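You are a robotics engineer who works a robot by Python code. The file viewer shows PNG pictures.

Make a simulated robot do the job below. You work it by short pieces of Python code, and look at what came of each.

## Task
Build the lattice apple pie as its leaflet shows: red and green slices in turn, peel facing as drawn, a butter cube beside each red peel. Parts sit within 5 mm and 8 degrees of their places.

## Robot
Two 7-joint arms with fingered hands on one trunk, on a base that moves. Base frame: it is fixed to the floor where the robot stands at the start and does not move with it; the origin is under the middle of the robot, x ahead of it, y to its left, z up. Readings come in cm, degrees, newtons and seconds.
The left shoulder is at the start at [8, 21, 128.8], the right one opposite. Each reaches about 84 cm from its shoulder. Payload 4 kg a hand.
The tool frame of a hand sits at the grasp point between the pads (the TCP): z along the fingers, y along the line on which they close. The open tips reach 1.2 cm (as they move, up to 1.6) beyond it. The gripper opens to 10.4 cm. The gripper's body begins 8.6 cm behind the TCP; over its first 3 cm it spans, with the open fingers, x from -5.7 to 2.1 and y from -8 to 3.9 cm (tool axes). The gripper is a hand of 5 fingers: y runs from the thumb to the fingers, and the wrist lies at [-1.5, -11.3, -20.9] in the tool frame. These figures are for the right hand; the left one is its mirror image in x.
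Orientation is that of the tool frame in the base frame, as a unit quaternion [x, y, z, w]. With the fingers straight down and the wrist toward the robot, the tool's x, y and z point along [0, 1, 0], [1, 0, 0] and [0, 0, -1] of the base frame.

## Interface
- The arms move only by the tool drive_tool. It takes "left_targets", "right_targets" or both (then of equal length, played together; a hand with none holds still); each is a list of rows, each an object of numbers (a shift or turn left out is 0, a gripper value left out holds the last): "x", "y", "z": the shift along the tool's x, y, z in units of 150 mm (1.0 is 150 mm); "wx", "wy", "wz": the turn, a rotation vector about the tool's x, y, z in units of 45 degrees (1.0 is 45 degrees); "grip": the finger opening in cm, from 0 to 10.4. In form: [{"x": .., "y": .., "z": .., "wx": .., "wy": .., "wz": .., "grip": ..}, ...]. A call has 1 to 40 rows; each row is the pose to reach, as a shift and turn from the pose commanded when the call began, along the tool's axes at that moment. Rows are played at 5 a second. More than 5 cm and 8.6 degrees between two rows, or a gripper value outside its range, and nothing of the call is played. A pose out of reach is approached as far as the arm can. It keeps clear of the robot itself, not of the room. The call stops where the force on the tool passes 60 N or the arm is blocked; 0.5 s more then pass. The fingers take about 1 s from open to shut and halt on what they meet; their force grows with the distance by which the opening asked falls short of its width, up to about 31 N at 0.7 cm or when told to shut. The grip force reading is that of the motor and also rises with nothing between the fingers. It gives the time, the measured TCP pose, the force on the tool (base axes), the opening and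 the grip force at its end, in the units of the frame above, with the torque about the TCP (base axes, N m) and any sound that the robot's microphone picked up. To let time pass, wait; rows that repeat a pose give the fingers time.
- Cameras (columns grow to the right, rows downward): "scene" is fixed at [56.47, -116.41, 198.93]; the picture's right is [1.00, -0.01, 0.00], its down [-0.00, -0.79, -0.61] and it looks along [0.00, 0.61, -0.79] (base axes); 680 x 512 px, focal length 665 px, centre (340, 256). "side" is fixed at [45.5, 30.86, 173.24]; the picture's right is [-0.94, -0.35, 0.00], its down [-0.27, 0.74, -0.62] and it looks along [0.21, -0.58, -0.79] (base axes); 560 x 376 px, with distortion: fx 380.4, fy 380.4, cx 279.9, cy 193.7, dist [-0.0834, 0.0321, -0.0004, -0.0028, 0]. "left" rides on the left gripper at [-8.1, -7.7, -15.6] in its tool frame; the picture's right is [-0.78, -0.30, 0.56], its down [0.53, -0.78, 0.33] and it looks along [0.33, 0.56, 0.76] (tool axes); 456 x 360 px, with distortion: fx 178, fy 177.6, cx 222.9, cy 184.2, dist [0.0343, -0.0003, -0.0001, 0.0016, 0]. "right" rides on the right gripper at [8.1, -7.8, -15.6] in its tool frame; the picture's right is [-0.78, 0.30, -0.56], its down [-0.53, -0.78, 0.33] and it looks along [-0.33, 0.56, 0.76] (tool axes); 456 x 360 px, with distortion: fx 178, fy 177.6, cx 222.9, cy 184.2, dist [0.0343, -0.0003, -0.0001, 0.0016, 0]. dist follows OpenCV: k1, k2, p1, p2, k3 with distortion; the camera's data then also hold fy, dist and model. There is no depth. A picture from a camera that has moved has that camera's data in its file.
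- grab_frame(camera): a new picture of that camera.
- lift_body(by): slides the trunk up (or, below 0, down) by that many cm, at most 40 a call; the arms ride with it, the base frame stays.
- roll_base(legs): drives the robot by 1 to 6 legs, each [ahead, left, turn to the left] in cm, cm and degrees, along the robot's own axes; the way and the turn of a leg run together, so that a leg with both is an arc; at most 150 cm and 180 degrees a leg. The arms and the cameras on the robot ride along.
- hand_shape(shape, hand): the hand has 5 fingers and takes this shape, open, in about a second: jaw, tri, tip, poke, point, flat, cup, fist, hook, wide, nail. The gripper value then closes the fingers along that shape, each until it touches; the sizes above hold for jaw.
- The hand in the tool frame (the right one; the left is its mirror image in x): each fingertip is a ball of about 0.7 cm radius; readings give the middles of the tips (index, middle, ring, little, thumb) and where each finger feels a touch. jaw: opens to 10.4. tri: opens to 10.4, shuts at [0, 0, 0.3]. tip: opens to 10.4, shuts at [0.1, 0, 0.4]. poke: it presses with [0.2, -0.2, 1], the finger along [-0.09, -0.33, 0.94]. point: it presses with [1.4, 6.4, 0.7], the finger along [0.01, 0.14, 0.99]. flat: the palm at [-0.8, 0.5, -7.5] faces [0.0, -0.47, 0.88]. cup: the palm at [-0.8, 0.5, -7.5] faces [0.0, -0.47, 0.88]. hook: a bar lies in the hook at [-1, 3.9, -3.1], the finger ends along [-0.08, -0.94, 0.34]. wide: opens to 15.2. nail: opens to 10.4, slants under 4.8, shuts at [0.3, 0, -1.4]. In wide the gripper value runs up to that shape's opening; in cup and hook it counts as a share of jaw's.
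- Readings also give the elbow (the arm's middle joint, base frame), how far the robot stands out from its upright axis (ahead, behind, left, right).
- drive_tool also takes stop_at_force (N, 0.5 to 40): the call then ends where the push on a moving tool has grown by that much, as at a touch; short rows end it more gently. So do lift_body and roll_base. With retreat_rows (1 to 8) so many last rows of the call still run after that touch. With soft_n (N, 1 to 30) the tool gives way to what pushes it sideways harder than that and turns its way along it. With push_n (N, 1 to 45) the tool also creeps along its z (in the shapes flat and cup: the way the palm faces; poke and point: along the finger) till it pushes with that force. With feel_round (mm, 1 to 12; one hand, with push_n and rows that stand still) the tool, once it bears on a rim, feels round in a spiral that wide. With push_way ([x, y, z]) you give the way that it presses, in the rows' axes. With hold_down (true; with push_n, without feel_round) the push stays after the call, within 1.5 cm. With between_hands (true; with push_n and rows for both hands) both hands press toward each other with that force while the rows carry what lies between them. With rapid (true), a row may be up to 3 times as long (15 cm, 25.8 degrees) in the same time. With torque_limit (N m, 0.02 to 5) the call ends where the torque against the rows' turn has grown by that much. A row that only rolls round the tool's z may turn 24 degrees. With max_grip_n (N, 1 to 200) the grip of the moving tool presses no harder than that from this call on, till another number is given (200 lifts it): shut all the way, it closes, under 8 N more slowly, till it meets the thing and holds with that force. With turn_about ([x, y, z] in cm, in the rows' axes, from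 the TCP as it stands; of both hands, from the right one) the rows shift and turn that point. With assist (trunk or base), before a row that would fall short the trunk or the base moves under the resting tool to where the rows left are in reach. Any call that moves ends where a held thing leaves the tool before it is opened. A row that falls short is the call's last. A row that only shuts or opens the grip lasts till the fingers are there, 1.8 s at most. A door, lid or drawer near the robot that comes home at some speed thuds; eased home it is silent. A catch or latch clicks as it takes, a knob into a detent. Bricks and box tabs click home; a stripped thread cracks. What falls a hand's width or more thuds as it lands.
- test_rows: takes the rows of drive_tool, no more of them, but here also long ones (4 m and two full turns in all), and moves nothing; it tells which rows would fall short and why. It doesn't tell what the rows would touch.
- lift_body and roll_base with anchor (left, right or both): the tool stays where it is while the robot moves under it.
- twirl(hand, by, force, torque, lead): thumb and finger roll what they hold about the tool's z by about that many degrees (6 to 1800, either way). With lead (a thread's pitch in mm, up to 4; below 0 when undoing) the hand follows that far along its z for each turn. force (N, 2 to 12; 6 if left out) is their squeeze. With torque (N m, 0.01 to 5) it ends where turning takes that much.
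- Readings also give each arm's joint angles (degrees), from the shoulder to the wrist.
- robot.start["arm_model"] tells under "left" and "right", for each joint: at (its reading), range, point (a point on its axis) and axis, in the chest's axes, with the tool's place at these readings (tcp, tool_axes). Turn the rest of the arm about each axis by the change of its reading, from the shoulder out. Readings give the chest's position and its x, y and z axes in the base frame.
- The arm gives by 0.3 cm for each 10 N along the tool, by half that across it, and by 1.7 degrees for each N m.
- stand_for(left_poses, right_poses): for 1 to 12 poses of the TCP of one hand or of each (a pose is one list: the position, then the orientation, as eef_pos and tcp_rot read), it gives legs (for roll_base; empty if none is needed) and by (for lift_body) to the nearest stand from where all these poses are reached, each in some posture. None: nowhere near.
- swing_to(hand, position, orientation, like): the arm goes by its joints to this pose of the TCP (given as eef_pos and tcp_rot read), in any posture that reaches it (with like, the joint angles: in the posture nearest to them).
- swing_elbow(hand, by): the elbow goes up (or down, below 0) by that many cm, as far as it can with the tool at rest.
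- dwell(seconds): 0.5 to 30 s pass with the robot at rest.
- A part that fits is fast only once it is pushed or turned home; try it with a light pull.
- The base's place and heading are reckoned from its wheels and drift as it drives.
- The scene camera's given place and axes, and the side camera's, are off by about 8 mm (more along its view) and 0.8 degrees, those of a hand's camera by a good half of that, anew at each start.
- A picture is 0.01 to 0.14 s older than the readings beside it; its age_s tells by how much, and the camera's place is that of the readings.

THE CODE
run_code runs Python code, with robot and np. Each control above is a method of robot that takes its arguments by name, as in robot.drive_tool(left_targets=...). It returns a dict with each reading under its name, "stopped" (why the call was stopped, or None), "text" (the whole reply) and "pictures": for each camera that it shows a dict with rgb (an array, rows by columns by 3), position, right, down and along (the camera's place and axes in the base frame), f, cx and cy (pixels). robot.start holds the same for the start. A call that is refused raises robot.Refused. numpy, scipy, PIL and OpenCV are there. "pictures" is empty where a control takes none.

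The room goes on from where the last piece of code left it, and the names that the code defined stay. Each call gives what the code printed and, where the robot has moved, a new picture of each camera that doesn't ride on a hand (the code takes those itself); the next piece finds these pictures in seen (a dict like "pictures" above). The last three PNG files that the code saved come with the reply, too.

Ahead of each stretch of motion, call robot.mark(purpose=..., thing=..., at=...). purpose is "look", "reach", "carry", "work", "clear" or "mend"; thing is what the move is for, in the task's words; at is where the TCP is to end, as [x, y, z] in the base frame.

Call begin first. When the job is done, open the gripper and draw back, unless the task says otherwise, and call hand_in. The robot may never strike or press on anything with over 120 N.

Request:
begin()

```text
The code runs in /workdir/runs/start0.
t: 0.0
left_eef_pos: [52.82, -6.56, 119.14]
left_tcp_rot: [0.707, 0.707, -0.001, 0.0]
left_force: [0.1, 1.0, -0.3]
left_ft_torque: [0.02, -0.02, 0.03]
left_opening: 10.37
left_gripper_force: 0.3
left_shape: jaw
left_fingertips: [[-0.54, 5.78, 0.28], [1.13, 5.95, 0.47], [2.81, 6.02, -0.01], [4.23, 5.72, -1.9], [0.08, -5.9, 0.27]]
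left_joint angles: [-24.1, 67.9, -21.0, 79.5, -2.5, -115.3, 36.1]
left_elbow: [33.09, 10.45, 115.71]
right_eef_pos: [34.04, -49.86, 112.85]
right_tcp_rot: [0.707, 0.707, 0.0, -0.001]
right_force: [-0.3, -0.4, 0.1]
right_ft_torque: [0.03, 0.01, -0.01]
right_opening: 10.36
right_gripper_force: 0.2
right_shape: jaw
right_fingertips: [[0.59, 5.81, 0.29], [-1.09, 5.9, 0.36], [-2.71, 5.88, 0.06], [-4.22, 5.74, -1.91], [0.05, -5.96, 0.21]]
right_joint angles: [80.9, 48.8, -20.6, 104.0, 55.7, -115.4, -23.3]
right_elbow: [10.64, -42.45, 107.84]
trunk travel left (down, up): [-66.3, 17.7]
robot x, y, heading: [-0.18, 0.02, 0.1]
stands out: [60.4, 27.0, 29.3, 56.1]
chest position: [0.34, -0.41, 128.73]
chest axes: [[1.0, 0.0, -0.0023], [0.0, 1.0, 0.0017], [0.0023, -0.0017, 1.0]]
at 0 s; pictures: scene, side
```

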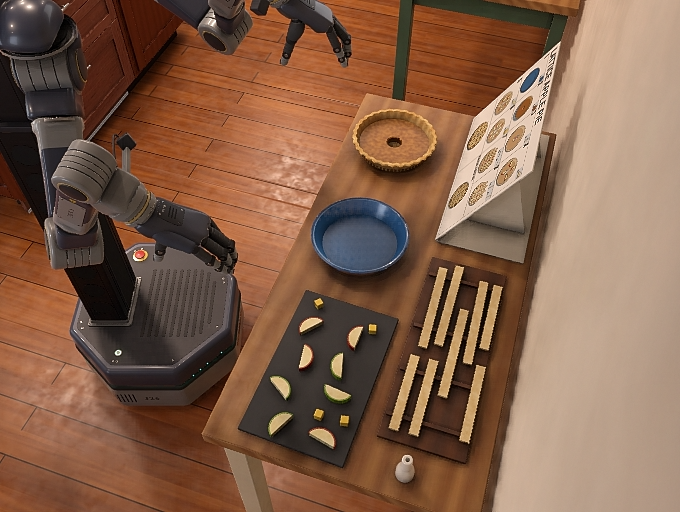

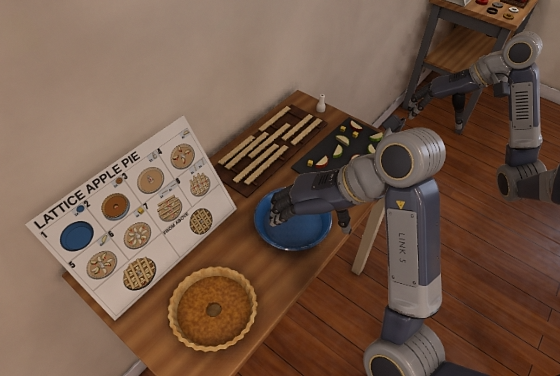

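```python
from PIL import Image
import cv2, os
print(os.getcwd())
print(robot.start.keys())
P=robot.start['pictures']
for k,v in P.items():
    print(k,{a:b for a,b in v.items() if a!='rgb'})
def save(rgb,name,box=None,s=3):
    im=Image.fromarray(rgb)
    if box: im=im.crop(box)
    im=im.resize((int(im.width*s),int(im.height*s)),Image.BICUBIC)
    im.save(name)
save(P['side']['rgb'],'a.png',(10,100,250,330),5)
l=robot.grab_frame(camera='left'); r=robot.grab_frame(camera='right')
print(l.keys()); print(l['text'])
save(l['pictures']['left']['rgb'],'l.png',None,2.5)
save(r['pictures']['right']['rgb'],'r.png',None,2.5)
print({a:b for a,b in l['pictures']['left'].items() if a!='rgb'})
print(robot.start['arm_model'])
```

```text
/workdir/runs/start0
dict_keys(['stopped', 'text', 't', 'left_eef_pos', 'left_tcp_rot', 'left_force', 'left_ft_torque', 'left_opening', 'left_gripper_force', 'left_shape', 'left_fingertips', 'left_joint angles', 'left_elbow', 'right_eef_pos', 'right_tcp_rot', 'right_force', 'right_ft_torque', 'right_opening', 'right_gripper_force', 'right_shape', 'right_fingertips', 'right_joint angles', 'right_elbow', 'trunk travel left (down, up)', 'robot x, y, heading', 'stands out', 'chest position', 'chest axes', 'pictures', 'arm_model'])
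scene {'position': array([  56.47, -116.41,  198.93]), 'right': array([ 1.    , -0.0051,  0.    ]), 'down': array([-0.0041, -0.7939, -0.6081]), 'along': array([ 0.0031,  0.6081, -0.7939]), 'f': 664.9, 'cx': 340.0, 'cy': 256.0, 'age_s': 0.025}
right {'position': array([ 26.24, -41.65, 128.46]), 'right': array([ 0.2965, -0.7762,  0.5564]), 'down': array([-0.7781, -0.5341, -0.3306]), 'along': array([ 0.5538, -0.3349, -0.7624]), 'f': 178.0, 'cx': 222.9, 'cy': 184.2, 'fy': 177.6, 'dist': array([ 0.0343, -0.0003, -0.0001,  0.0016,  0.    ]), 'model': 'radial', 'age_s': 0.019}
left {'position': array([ 45.04, -14.56, 134.74]), 'right': array([-0.2973, -0.7751, -0.5574]), 'down': array([-0.7768,  0.5358, -0.3308]), 'along': array([ 0.5552,  0.3347, -0.7614]), 'f': 178.0, 'cx': 222.9, 'cy': 184.2, 'fy': 177.6, 'dist': array([ 0.0343, -0.0003, -0.0001,  0.0016,  0.    ]), 'model': 'radial', 'age_s': 0.03}
side {'position': array([ 45.5 ,  30.86, 173.24]), 'right': array([-0.9383, -0.3459,  0.    ]), 'down': array([-0.272 ,  0.7377, -0.6179]), 'along': array([ 0.2138, -0.5797, -0.7863]), 'f': 380.4, 'cx': 279.9, 'cy': 193.7, 'fy': 380.4, 'dist': array([-0.0834,  0.0321, -0.0004, -0.0028,  0.    ]), 'model': 'radial', 'age_s': 0.017}
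dict_keys(['stopped', 'text', 'taken', 'pictures'])
taken
{'position': array([ 45.04, -14.56, 134.74]), 'right': array([-0.2973, -0.7751, -0.5574]), 'down': array([-0.7768,  0.5358, -0.3308]), 'along': array([ 0.5552,  0.3347, -0.7614]), 'f': 178.0, 'cx': 222.9, 'cy': 184.2, 'fy': 177.6, 'dist': array([ 0.0343, -0.0003, -0.0001,  0.0016,  0.    ]), 'model': 'radial', 'age_s': 0.03}
{'left': {'at': [-24.13, 67.88, -20.99, 79.5, -2.49, -115.34, 36.06], 'range': [[-107.0, 107.0], [-66.0, 124.0], [-147.0, 147.0], [2.0, 147.0], [-164.0, 164.0], [-115.0, 115.0], [-172.0, 172.0]], 'point': [[7.69, 21.24, 6.99], [7.71, 21.22, -0.01], [15.33, 17.81, -3.38], [32.75, 10.78, -12.96], [34.26, 6.26, -4.39], [40.86, -4.56, 11.59], [45.09, -4.57, 6.01]], 'axis': [[-0.0023, 0.0017, 1.0], [-0.4089, -0.9126, 0.0007], [-0.8463, 0.3794, 0.374], [-0.5041, -0.7975, -0.3316], [-0.3238, 0.5304, -0.7834], [-0.4689, -0.8092, -0.3541], [-0.6041, 0.0013, 0.7969]], 'slides': [False, False, False, False, False, False, False], 'tcp': [52.27, -6.09, -9.3], 'tool_axes': [[-0.0003, 1.0, -0.0019], [1.0, 0.0003, 0.0029], [0.0029, -0.0019, -1.0]]}, 'right': {'at': [80.86, 48.85, -20.64, 103.96, 55.68, -115.38, -23.27], 'range': [[-107.0, 107.0], [-66.0, 124.0], [-147.0, 147.0], [2.0, 147.0], [-164.0, 164.0], [-115.0, 115.0], [-172.0, 172.0]], 'point': [[7.69, -20.76, 7.06], [7.71, -20.78, 0.06], [8.8, -27.48, -5.85], [10.46, -42.01, -21.04], [13.86, -43.71, -12.01], [22.06, -50.94, 5.21], [26.29, -50.96, -0.36]], 'axis': [[0.0023, -0.0017, -1.0], [-0.9873, -0.1589, -0.002], [0.1211, -0.7445, -0.6565], [-0.8877, -0.3773, 0.2641], [0.4019, -0.3548, 0.8441], [-0.3148, -0.9192, -0.2365], [0.6045, -0.0021, -0.7966]], 'slides': [False, False, False, False, False, False, False], 'tcp': [33.48, -49.5, -15.68], 'tool_axes':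 [[0.0002, 1.0, -0.0025], [1.0, -0.0002, 0.0034], [0.0034, -0.0025, -1.0]]}}
at 0 s; pictures: a.png, l.png, r.png
```

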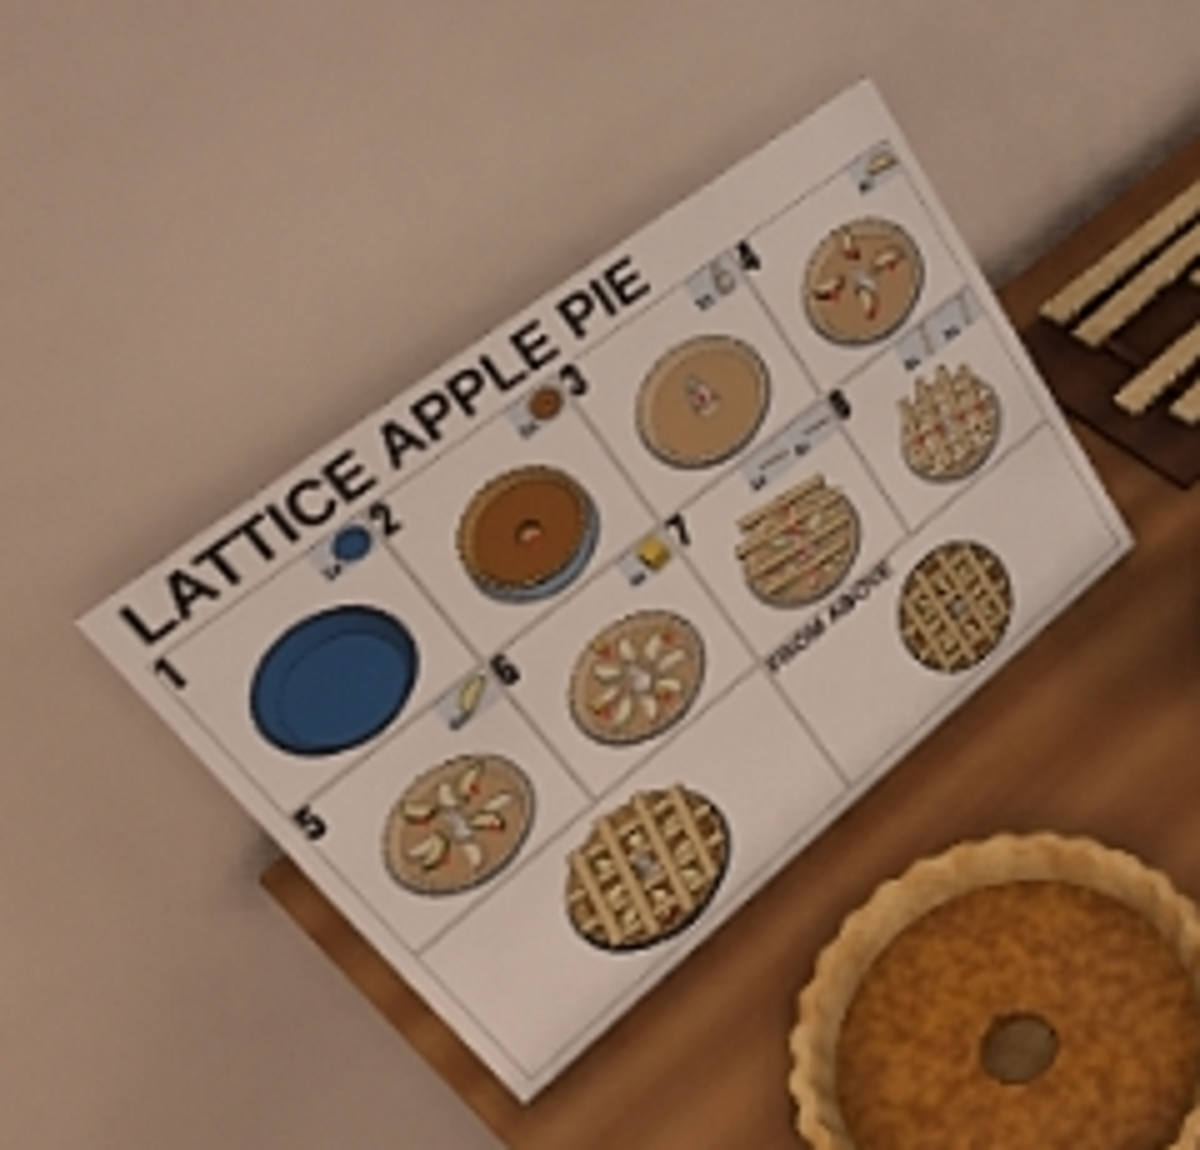

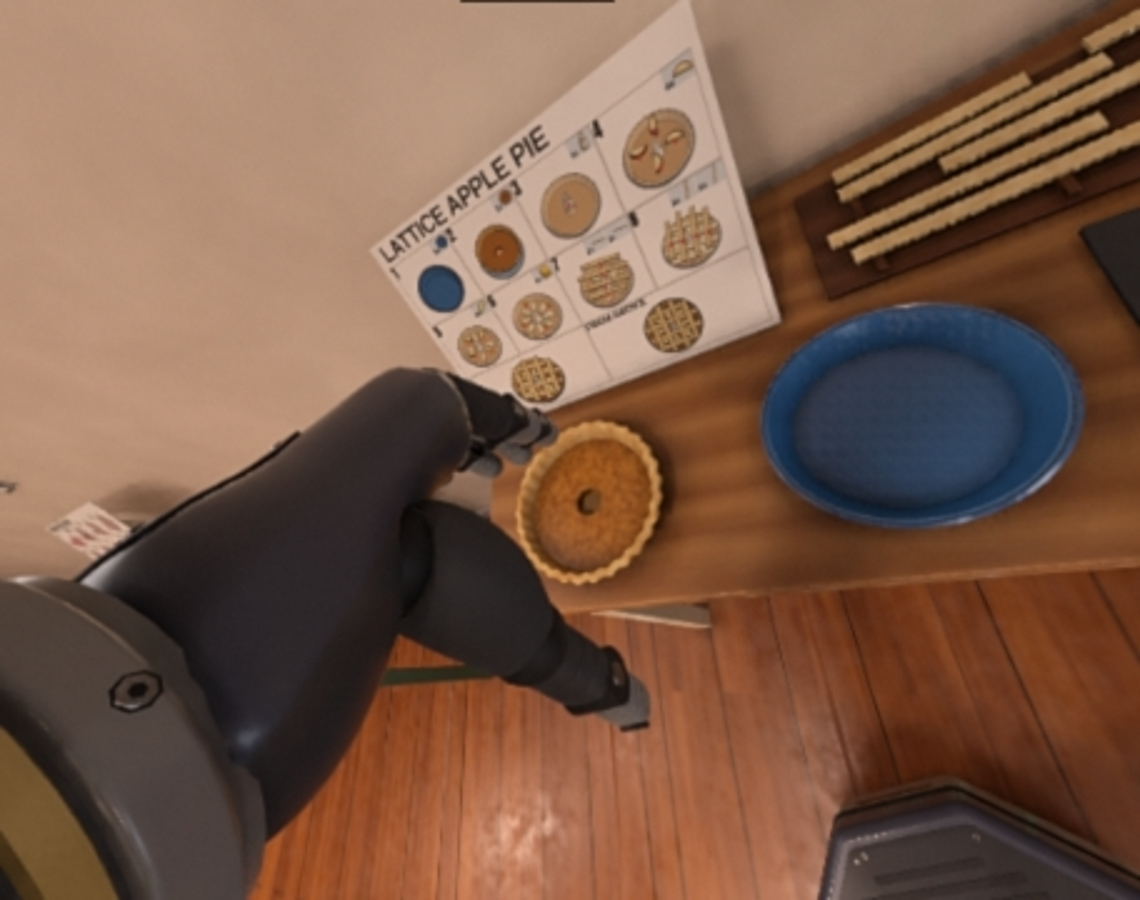

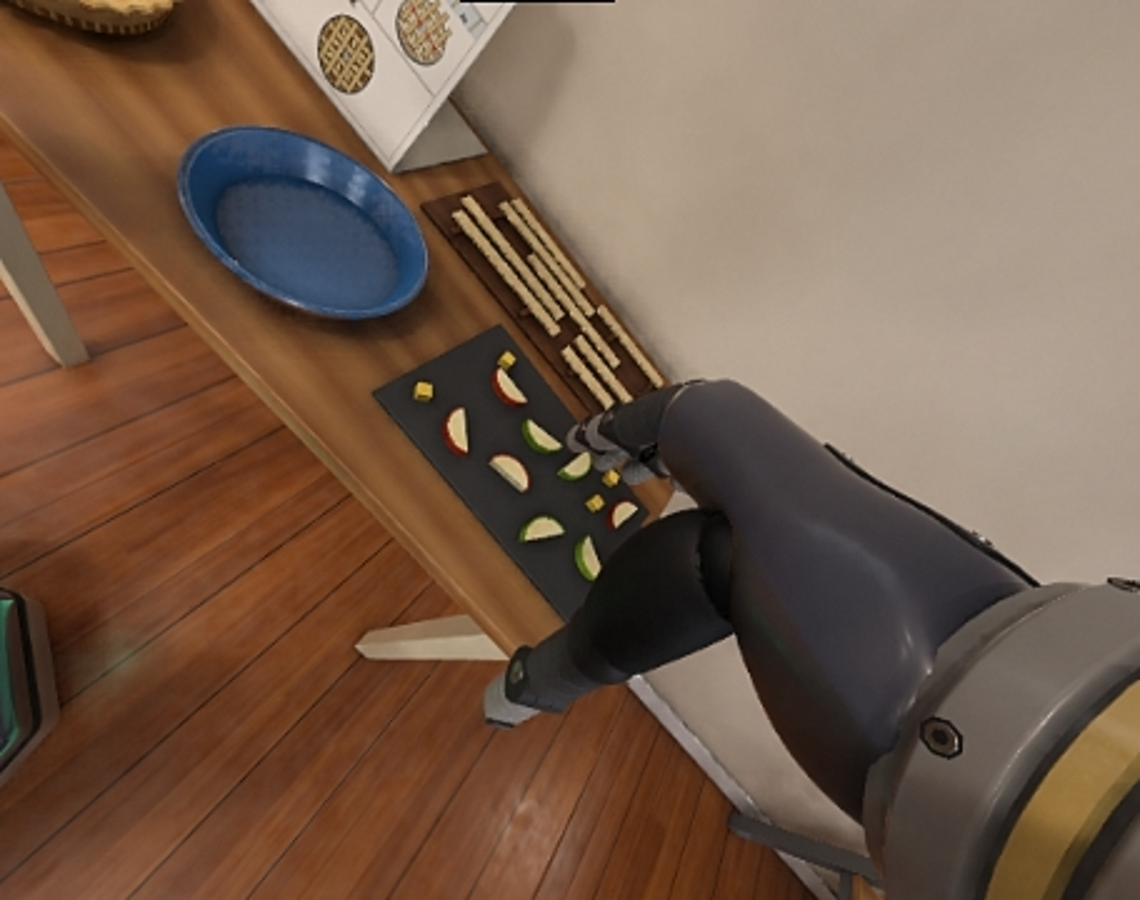

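```python
def avg(cam,n=8):
    a=[]
    for i in range(n):
        p=robot.grab_frame(camera=cam)['pictures'][cam]
        a.append(p['rgb'].astype(np.float32))
    p=dict(p); p['stack']=a
    p['rgbf']=np.mean(a,0); p['rgb']=np.clip(p['rgbf']+.5,0,255).astype(np.uint8)
    return p
S0={c:avg(c) for c in ['scene','side','left','right']}
for c in S0: print(c, np.std(S0[c]['stack'],0).mean())
save(S0['scene']['rgb'],'a.png',(220,240,520,500),4)
save(S0['scene']['rgb'],'b.png',(300,30,580,290),4)
save(S0['side']['rgb'],'c.png',(140,80,400,370),4)
```

```text
scene 0.6946729
side 0.68958414
left 3.5596232
right 3.700142
at 0 s; pictures: a.png, b.png, c.png
```

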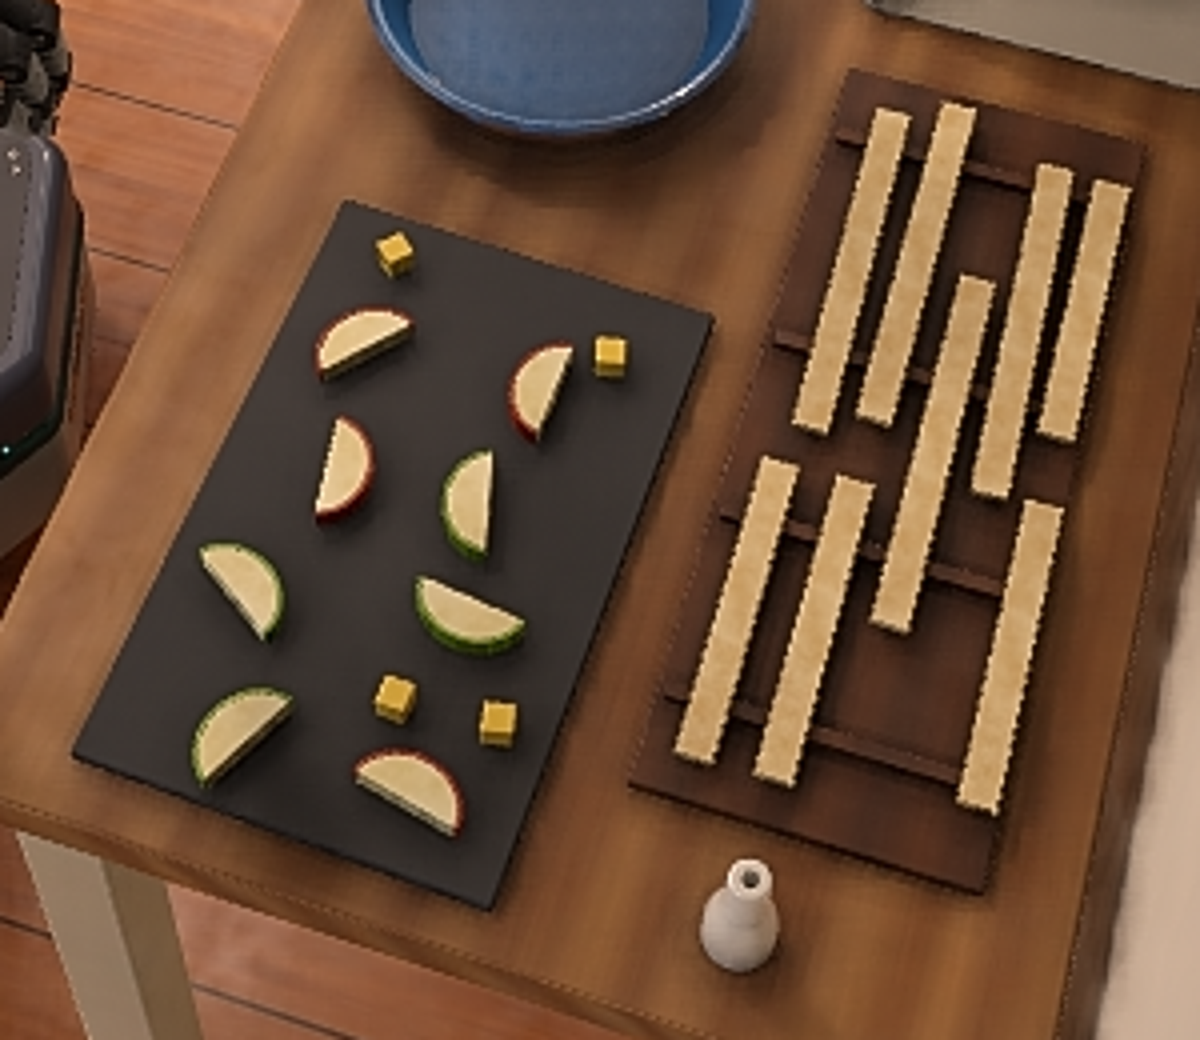

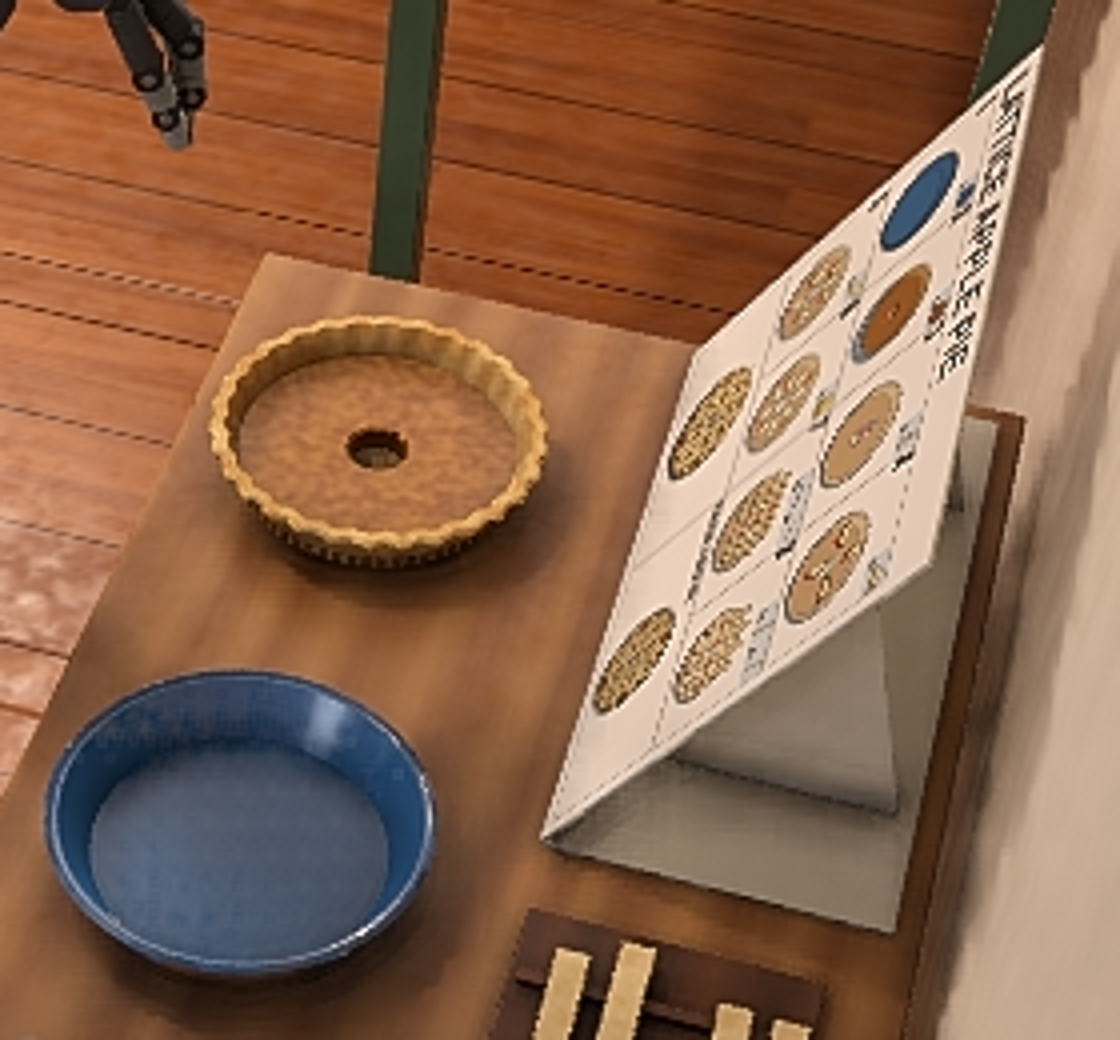

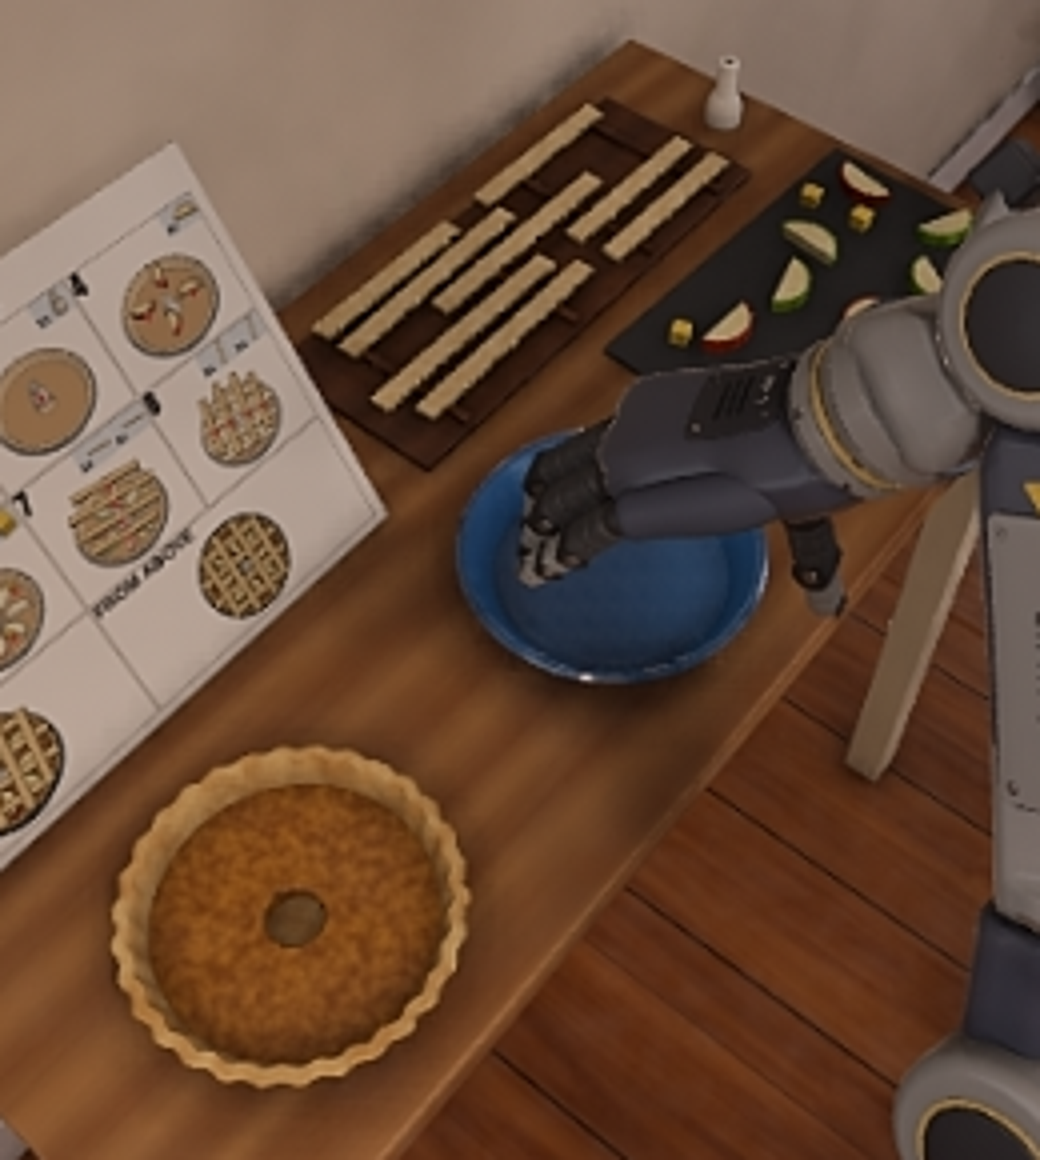

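```python
from scipy.spatial.transform import Rotation as Rot
from scipy.optimize import least_squares
def Kof(c):
    return np.array([[c['f'],0,c['cx']],[0,c.get('fy',c['f']),c['cy']],[0,0,1.]]), np.array(c.get('dist',np.zeros(5)),float)
def Rof(c):
    R=np.array([c['right'],c['down'],c['along']],float).T
    u,s,vt=np.linalg.svd(R); return u@vt
def proj(c,X):
    X=np.atleast_2d(np.array(X,float)); K,d=Kof(c)
    Y=(X-np.array(c['position']))@Rof(c)
    x=Y[:,0]/Y[:,2]; y=Y[:,1]/Y[:,2]; r2=x*x+y*y
    k=1+d[0]*r2+d[1]*r2**2+d[4]*r2**3
    xd=x*k+2*d[2]*x*y+d[3]*(r2+2*x*x); yd=y*k+d[2]*(r2+2*y*y)+2*d[3]*x*y
    return np.stack([K[0,0]*xd+K[0,2],K[1,1]*yd+K[1,2]],1)
def ray(c,uv):
    uv=np.atleast_2d(np.array(uv,float)); K,d=Kof(c)
    n=cv2.undistortPointsIter(uv.reshape(-1,1,2),K,d,None,None,(cv2.TERM_CRITERIA_COUNT|cv2.TERM_CRITERIA_EPS,50,1e-9)).reshape(-1,2)
    v=np.c_[n,np.ones(len(n))]@Rof(c).T
    return v/np.linalg.norm(v,axis=1,keepdims=True)
def onz(c,uv,z):
    v=ray(c,uv); p=np.array(c['position']); t=(z-p[2])/v[:,2]
    return p+v*t[:,None]
def tri(obs):
    A=np.zeros((3,3)); b=np.zeros(3)
    for c,uv in obs:
        v=ray(c,uv)[0]; M=np.eye(3)-np.outer(v,v); A+=M; b+=M@np.array(c['position'])
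    X=np.linalg.solve(A,b)
    return X,[np.round(proj(c,X)[0]-uv,1) for c,uv in obs]
np.set_printoptions(precision=2,suppress=True,linewidth=160)
save(S0['left']['rgb'],'a.png',(140,0,456,250),4)
save(S0['right']['rgb'],'b.png',(50,0,290,270),4)
save(S0['side']['rgb'],'c.png',(10,100,290,376),4)
```

```text
at 0 s; pictures: a.png, b.png, c.png
```

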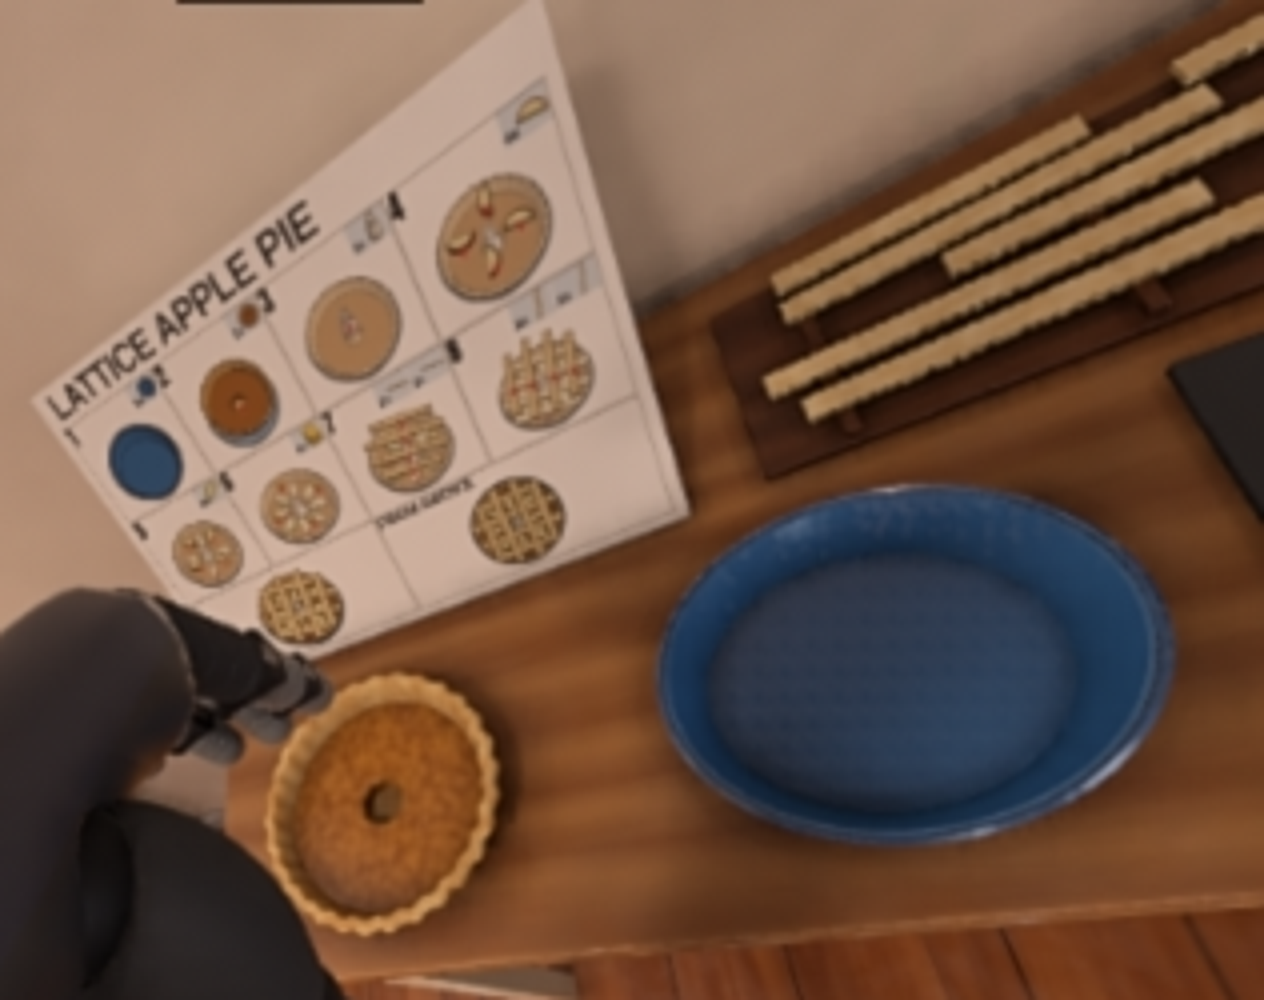

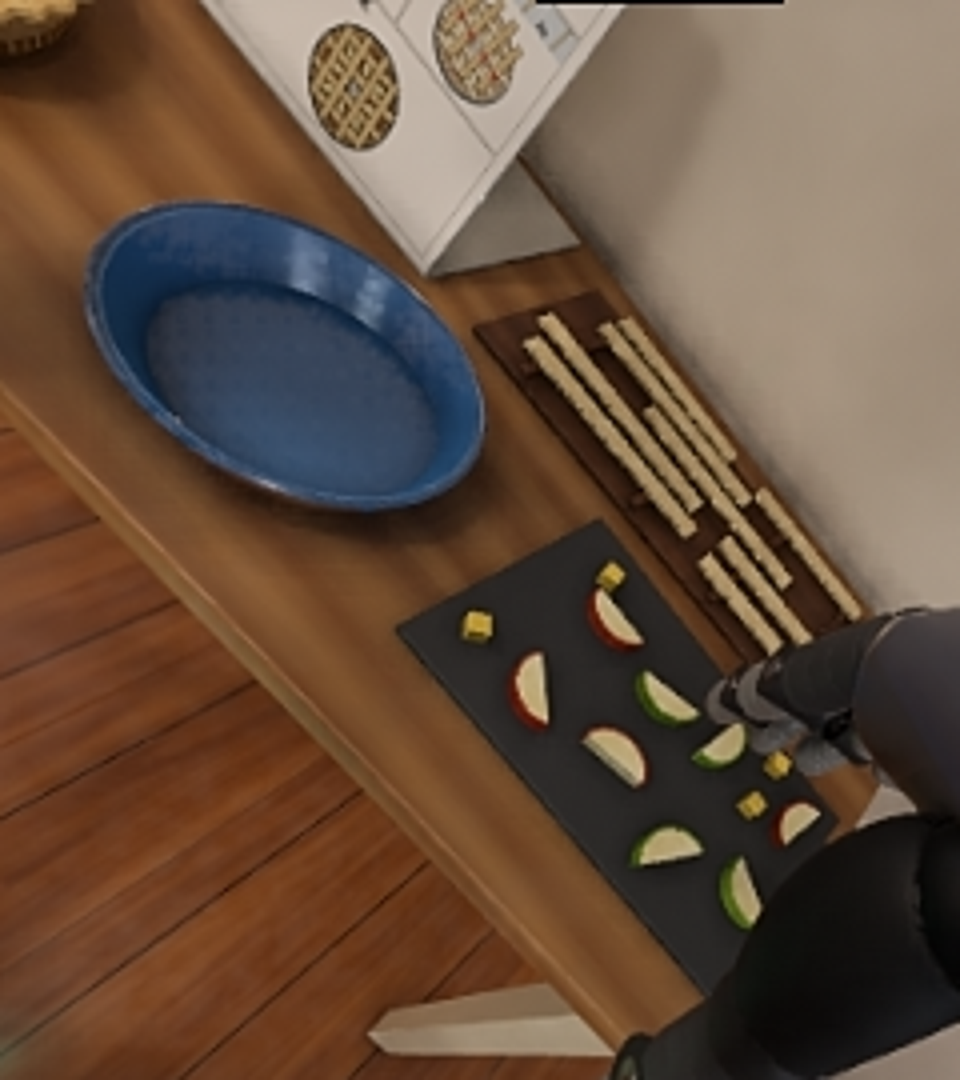

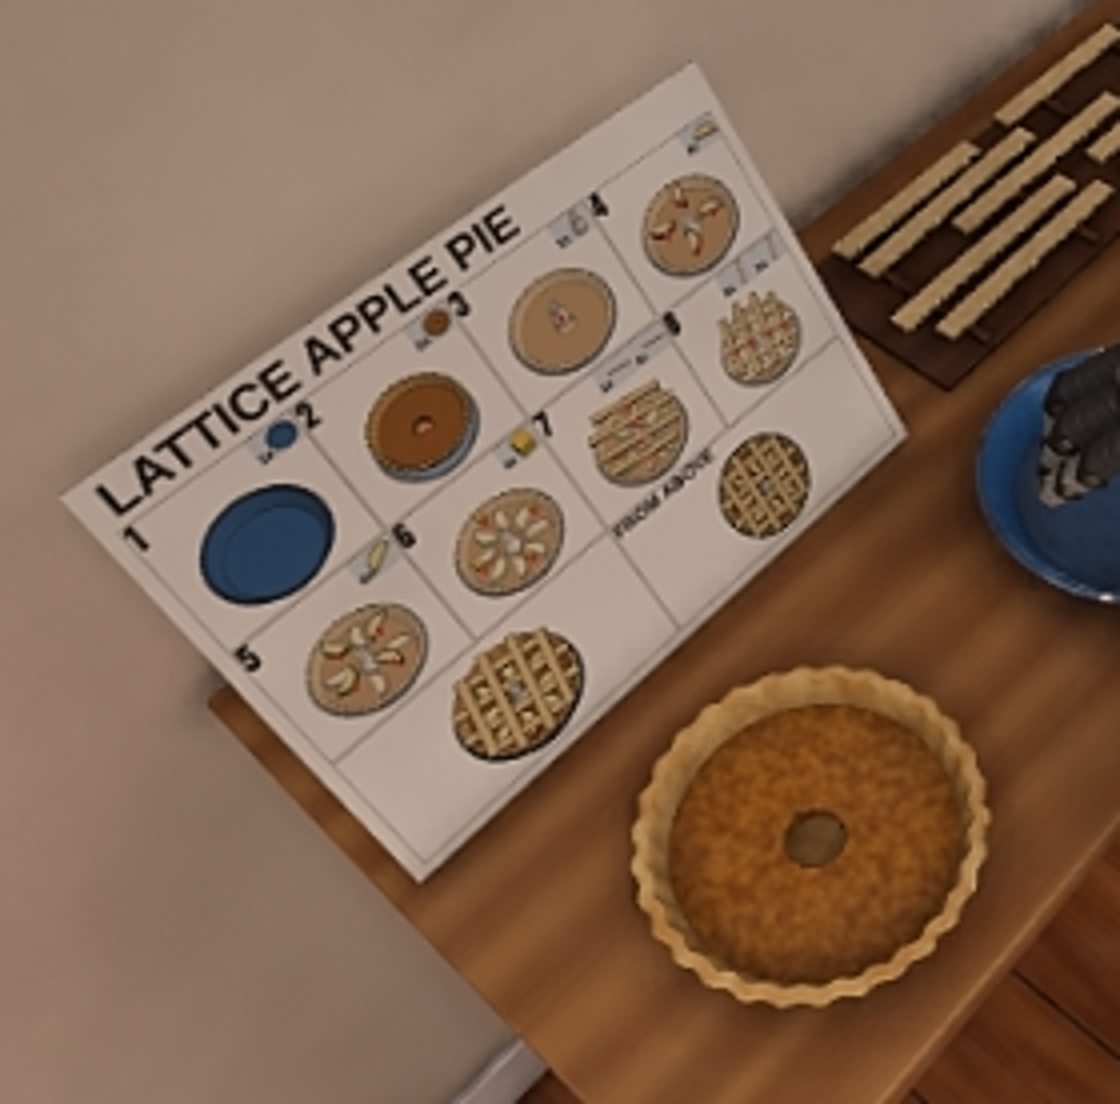

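```python
def U(o,s,*p): return np.array(o)+np.array(p)/s
sa=lambda *p:U((220,240),4,*p); sb=lambda *p:U((300,30),4,*p)
dc=lambda *p:U((140,80),4,*p); dd=lambda *p:U((10,100),4,*p)
la=lambda *p:U((140,0),4,*p); rb=lambda *p:U((50,0),4,*p)
T={
'slateA':dict(scene=sa(345,201),right=rb(397,629)),
'slateB':dict(scene=sa(713,315),side=dc(606,352),left=la(1169,368),right=rb(599,519)),
'slateC':dict(scene=sa(491,907),side=dc(838,149),right=rb(837,818)),
'boardA':dict(scene=sa(849,70),side=dc(430,468),left=la(768,475),right=rb(473,327)),
'boardB':dict(scene=sa(1146,145),left=la(710,320),right=rb(598,290)),
'boardC':dict(scene=sa(984,890),side=dc(606,97)),
'boardD':dict(scene=sa(628,783),side=dc(750,174)),
'leafBR':dict(scene=sb(541,838),side=dd(908,435),left=la(690,514),right=rb(425,274)),
'leafTR':dict(scene=sb(931,566),side=dd(692,62),left=la(539,-5)),
'leafTL':dict(scene=sb(1043,45),side=dd(60,497),left=la(31,400)),
'leafBL':dict(scene=sb(694,352),side=dd(421,883)),
'hole':dict(scene=sb(377,449),side=dd(816,839),left=la(382,802)),
'funtop':dict(scene=sa(750,878),side=dc(729,62)),
'b1':dict(scene=sa(395,247),right=rb(479,620)),
'b2':dict(scene=sa(611,349),side=dc(682,327),right=rb(613,571)),
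'b3':dict(scene=sa(396,691),side=dc(863,212),right=rb(754,802)),
'b4':dict(scene=sa(498,715),side=dc(812,190),right=rb(780,761)),
's1a':dict(scene=sa(892,113),side=dc(425,410),left=la(807,405),right=rb(531,339)),
's2a':dict(scene=sa(960,106),side=dc(379,401),left=la(768,381),right=rb(546,315)),
's3a':dict(scene=sa(977,279),side=dc(441,302),left=la(947,259),right=rb(651,409)),
's4a':dict(scene=sa(1056,168),side=dc(346,348),left=la(784,307),right=rb(607,324)),
's5a':dict(scene=sa(1113,183),side=dc(319,329),left=la(774,279),right=rb(624,319)),
's1b':dict(scene=sa(811,428),side=dc(584,263),right=rb(689,527)),
's2b':dict(scene=sa(874,420),side=dc(546,258),left=la(1207,187),right=rb(698,505)),
's3b':dict(scene=sa(890,627),side=dc(593,175),right=rb(787,580)),
'topview':dict(scene=sb(635,661),side=dd(765,486),left=la(518,520),right=rb(354,87)),
}
for k,o in T.items():
    X,r=tri([(S0[c],uv) for c,uv in o.items()]); print(k,X,[list(a) for a in r])
def adj(c,p):
    c=dict(c); R=Rot.from_rotvec(np.radians(p[3:])).as_matrix()@Rof(c)
    c['position']=np.array(c['position'])+p[:3]; c['right'],c['down'],c['along']=R.T
    return c
cams=['scene','side','left','right']; keys=list(T)
def res(p):
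    C={c:adj(S0[c],p[6*i:6*i+6]) for i,c in enumerate(cams)}
    X=p[24:].reshape(-1,3); r=[]
    for j,k in enumerate(keys):
        for c,uv in T[k].items(): r+=list((proj(C[c],X[j])[0]-uv)/0.4)
    for i,c in enumerate(cams):
        s=1 if i<2 else .55
        r+=list(p[6*i:6*i+3]/(0.6*s))+list(p[6*i+3:6*i+6]/(0.5*s))
    return np.array(r)
p0=np.r_[np.zeros(24),np.array([tri([(S0[c],uv) for c,uv in T[k].items()])[0] for k in keys]).ravel()]
sol=least_squares(res,p0,loss='soft_l1')
print(sol.x[:24].reshape(4,6), np.sqrt(np.mean(sol.fun**2)))
C0={c:adj(S0[c],sol.x[6*i:6*i+6]) for i,c in enumerate(cams)}
PT=dict(zip(keys,sol.x[24:].reshape(-1,3)))
for k in keys: print(k,PT[k])
```

```text
slateA [ 50.19 -39.    86.86] [[np.float64(1.1), np.float64(-1.4)], [np.float64(0.3), np.float64(1.5)]]
slateB [ 69.17 -45.54  85.92] [[np.float64(3.5), np.float64(-0.7)], [np.float64(2.0), np.float64(-2.8)], [np.float64(-3.8), np.float64(3.0)], [np.float64(-1.4), np.float64(0.9)]]
slateC [ 57.96 -75.29  85.7 ] [[np.float64(4.6), np.float64(-1.3)], [np.float64(1.4), np.float64(-1.9)], [np.float64(-2.3), np.float64(1.2)]]
boardA [ 77.42 -30.06  86.  ] [[np.float64(3.6), np.float64(-1.3)], [np.float64(1.9), np.float64(-2.4)], [np.float64(-1.6), np.float64(2.6)], [np.float64(-0.6), np.float64(1.2)]]
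boardB [ 91.81 -35.46  86.85] [[np.float64(1.4), np.float64(-2.2)], [np.float64(0.7), np.float64(0.4)], [np.float64(0.2), np.float64(1.0)]]
boardC [ 79.24 -74.48  84.95] [[np.float64(3.2), np.float64(-0.7)], [np.float64(1.5), np.float64(0.5)]]
boardD [ 64.06 -69.41  84.62] [[np.float64(3.9), np.float64(-0.6)], [np.float64(2.0), np.float64(0.5)]]
leafBR [ 78.54 -25.19  85.95] [[np.float64(3.6), np.float64(-0.9)], [np.float64(2.1), np.float64(-2.4)], [np.float64(-1.5), np.float64(2.0)], [np.float64(-1.1), np.float64(1.1)]]
leafTR [ 92.82 -30.06 111.86] [[np.float64(3.3), np.float64(-1.6)], [np.float64(2.8), np.float64(-2.0)], [np.float64(-1.3), np.float64(5.8)]]
leafTL [106.24   9.87 112.18] [[np.float64(3.2), np.float64(-2.8)], [np.float64(3.2), np.float64(-1.7)], [np.float64(0.7), np.float64(2.5)]]
leafBL [91.95 15.34 85.32] [[np.float64(2.3), np.float64(-1.1)], [np.float64(2.6), np.float64(0.9)]]
hole [71.18  4.65 86.79] [[np.float64(3.3), np.float64(-0.6)], [np.float64(1.9), np.float64(-0.8)], [np.float64(0.0), np.float64(1.8)]]
funtop [ 68.5  -76.03  90.67] [[np.float64(3.6), np.float64(-0.6)], [np.float64(1.7), np.float64(0.5)]]
b1 [ 52.93 -42.73  88.43] [[np.float64(1.6), np.float64(-2.0)], [np.float64(0.3), np.float64(2.0)]]
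b2 [ 64.04 -48.21  87.31] [[np.float64(4.2), np.float64(-1.2)], [np.float64(1.6), np.float64(-1.3)], [np.float64(-1.9), np.float64(1.3)]]
b3 [ 53.75 -66.12  87.23] [[np.float64(4.4), np.float64(-0.6)], [np.float64(1.7), np.float64(-1.4)], [np.float64(-1.9), np.float64(0.8)]]
b4 [ 58.38 -67.25  87.3 ] [[np.float64(4.8), np.float64(-0.9)], [np.float64(1.8), np.float64(-1.5)], [np.float64(-2.0), np.float64(0.9)]]
s1a [ 79.26 -33.92  87.44] [[np.float64(4.2), np.float64(-1.6)], [np.float64(2.2), np.float64(-2.2)], [np.float64(-1.6), np.float64(3.2)], [np.float64(-0.4), np.float64(1.0)]]
s2a [ 82.81 -33.56  87.51] [[np.float64(4.0), np.float64(-1.5)], [np.float64(2.2), np.float64(-2.4)], [np.float64(-1.7), np.float64(3.2)], [np.float64(-0.5), np.float64(0.9)]]
s3a [ 82.4  -44.4   87.61] [[np.float64(4.3), np.float64(-1.4)], [np.float64(2.2), np.float64(-2.2)], [np.float64(-1.7), np.float64(3.1)], [np.float64(-1.0), np.float64(0.6)]]
s4a [ 87.33 -37.54  87.6 ] [[np.float64(4.4), np.float64(-1.8)], [np.float64(2.3), np.float64(-2.5)], [np.float64(-1.5), np.float64(3.2)], [np.float64(-0.9), np.float64(0.9)]]
s5a [ 90.05 -38.5   87.57] [[np.float64(4.1), np.float64(-1.7)], [np.float64(2.4), np.float64(-2.1)], [np.float64(-1.7), np.float64(3.5)], [np.float64(-0.3), np.float64(0.7)]]
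s1b [ 73.55 -52.29  87.1 ] [[np.float64(4.4), np.float64(-2.4)], [np.float64(1.5), np.float64(-1.1)], [np.float64(-1.4), np.float64(1.7)]]
s2b [ 76.48 -52.17  87.4 ] [[np.float64(4.0), np.float64(-1.8)], [np.float64(2.3), np.float64(-2.5)], [np.float64(-4.6), np.float64(3.9)], [np.float64(-0.9), np.float64(1.3)]]
s3b [ 76.37 -62.71  87.09] [[np.float64(4.9), np.float64(-2.3)], [np.float64(1.7), np.float64(-1.4)], [np.float64(-1.8), np.float64(1.4)]]
topview [ 84.24 -15.56  89.89] [[np.float64(3.7), np.float64(-1.6)], [np.float64(2.2), np.float64(-2.5)], [np.float64(-1.1), np.float64(2.3)], [np.float64(-0.6), np.float64(1.6)]]
[[ 0.15  0.08  0.18  0.11 -0.38  0.07]
 [-0.12 -0.52 -0.01 -0.46  0.   -0.14]
 [ 0.15  0.18 -0.13  0.01  0.09  0.1 ]
 [-0.16 -0.06  0.07  0.14 -0.03 -0.14]] 0.5650224943083881
slateA [ 50.7  -38.7   86.54]
slateB [ 69.14 -45.59  86.52]
slateC [ 57.98 -75.42  86.56]
boardA [ 77.34 -30.23  86.66]
boardB [ 92.43 -35.19  86.66]
boardC [ 79.22 -74.77  86.7 ]
boardD [ 64.13 -69.74  86.24]
leafBR [ 78.42 -25.38  86.64]
leafTR [ 92.74 -30.2  112.43]
leafTL [105.97   9.42 112.74]
leafBL [91.78 14.3  86.79]
hole [71.01  4.04 87.98]
funtop [ 68.56 -76.31  92.28]
b1 [ 53.42 -42.49  88.14]
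b2 [ 63.99 -48.49  88.2 ]
b3 [ 53.77 -66.24  88.11]
b4 [ 58.34 -67.4   88.18]
s1a [ 79.17 -34.07  88.05]
s2a [ 82.7  -33.72  88.13]
s3a [ 82.33 -44.44  88.15]
s4a [ 87.21 -37.68  88.18]
s5a [ 89.93 -38.65  88.19]
s1b [ 73.44 -52.67  87.89]
s2b [ 76.45 -52.29  87.91]
s3b [ 76.22 -63.02  87.91]
topview [ 84.07 -15.82  90.58]
at 0 s; pictures: none, as the robot has not moved
```

```python
def sample(c,X,key='rgbf'):
    sh=X.shape[:-1]; uv=proj(c,X.reshape(-1,3)).reshape(*sh,2).astype(np.float32)-0.5
    img=c.get(key,c['rgb']).astype(np.float32)
    return cv2.remap(img,uv[...,0],uv[...,1],cv2.INTER_CUBIC)
def u8(a): return np.clip(a,0,255).astype(np.uint8)
TL,TR,BL,BR=[PT[k] for k in ['leafTL','leafTR','leafBL','leafBR']]
print(np.linalg.norm(TR-TL),np.linalg.norm(BL-TL),(TR-TL),(BL-TL))
def leaf(c,box=(0,0,42,29.7),s=30):
    u=np.arange(box[0],box[2],1/s)+.5/s; v=np.arange(box[1],box[3],1/s)+.5/s
    uu,vv=np.meshgrid(u/42,v/29.7)
    X=TL*((1-uu)*(1-vv))[...,None]+TR*(uu*(1-vv))[...,None]+BL*((1-uu)*vv)[...,None]+BR*(uu*vv)[...,None]
    return sample(c,X)
Image.fromarray(u8(leaf(C0['side'],s=35)*1.3)).save('a.png')
Image.fromarray(u8(leaf(C0['left'],s=35)*1.2)).save('b.png')
def ortho(c,z,xr,yr,s=12):
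    # picture: up = +x, left = +y
    x=np.arange(xr[1],xr[0],-1/s)-.5/s; y=np.arange(yr[1],yr[0],-1/s)-.5/s
    yy,xx=np.meshgrid(y,x)
    return sample(c,np.stack([xx,yy,np.full_like(xx,z)],-1))
Image.fromarray(u8(ortho(C0['scene'],88,(30,110),(-90,30),12))).save('c.png')
```

```text
41.77092266422192 29.973424833080937 [-13.23 -39.62  -0.31] [-14.19   4.88 -25.95]
at 0 s; pictures: a.png, b.png, c.png
```

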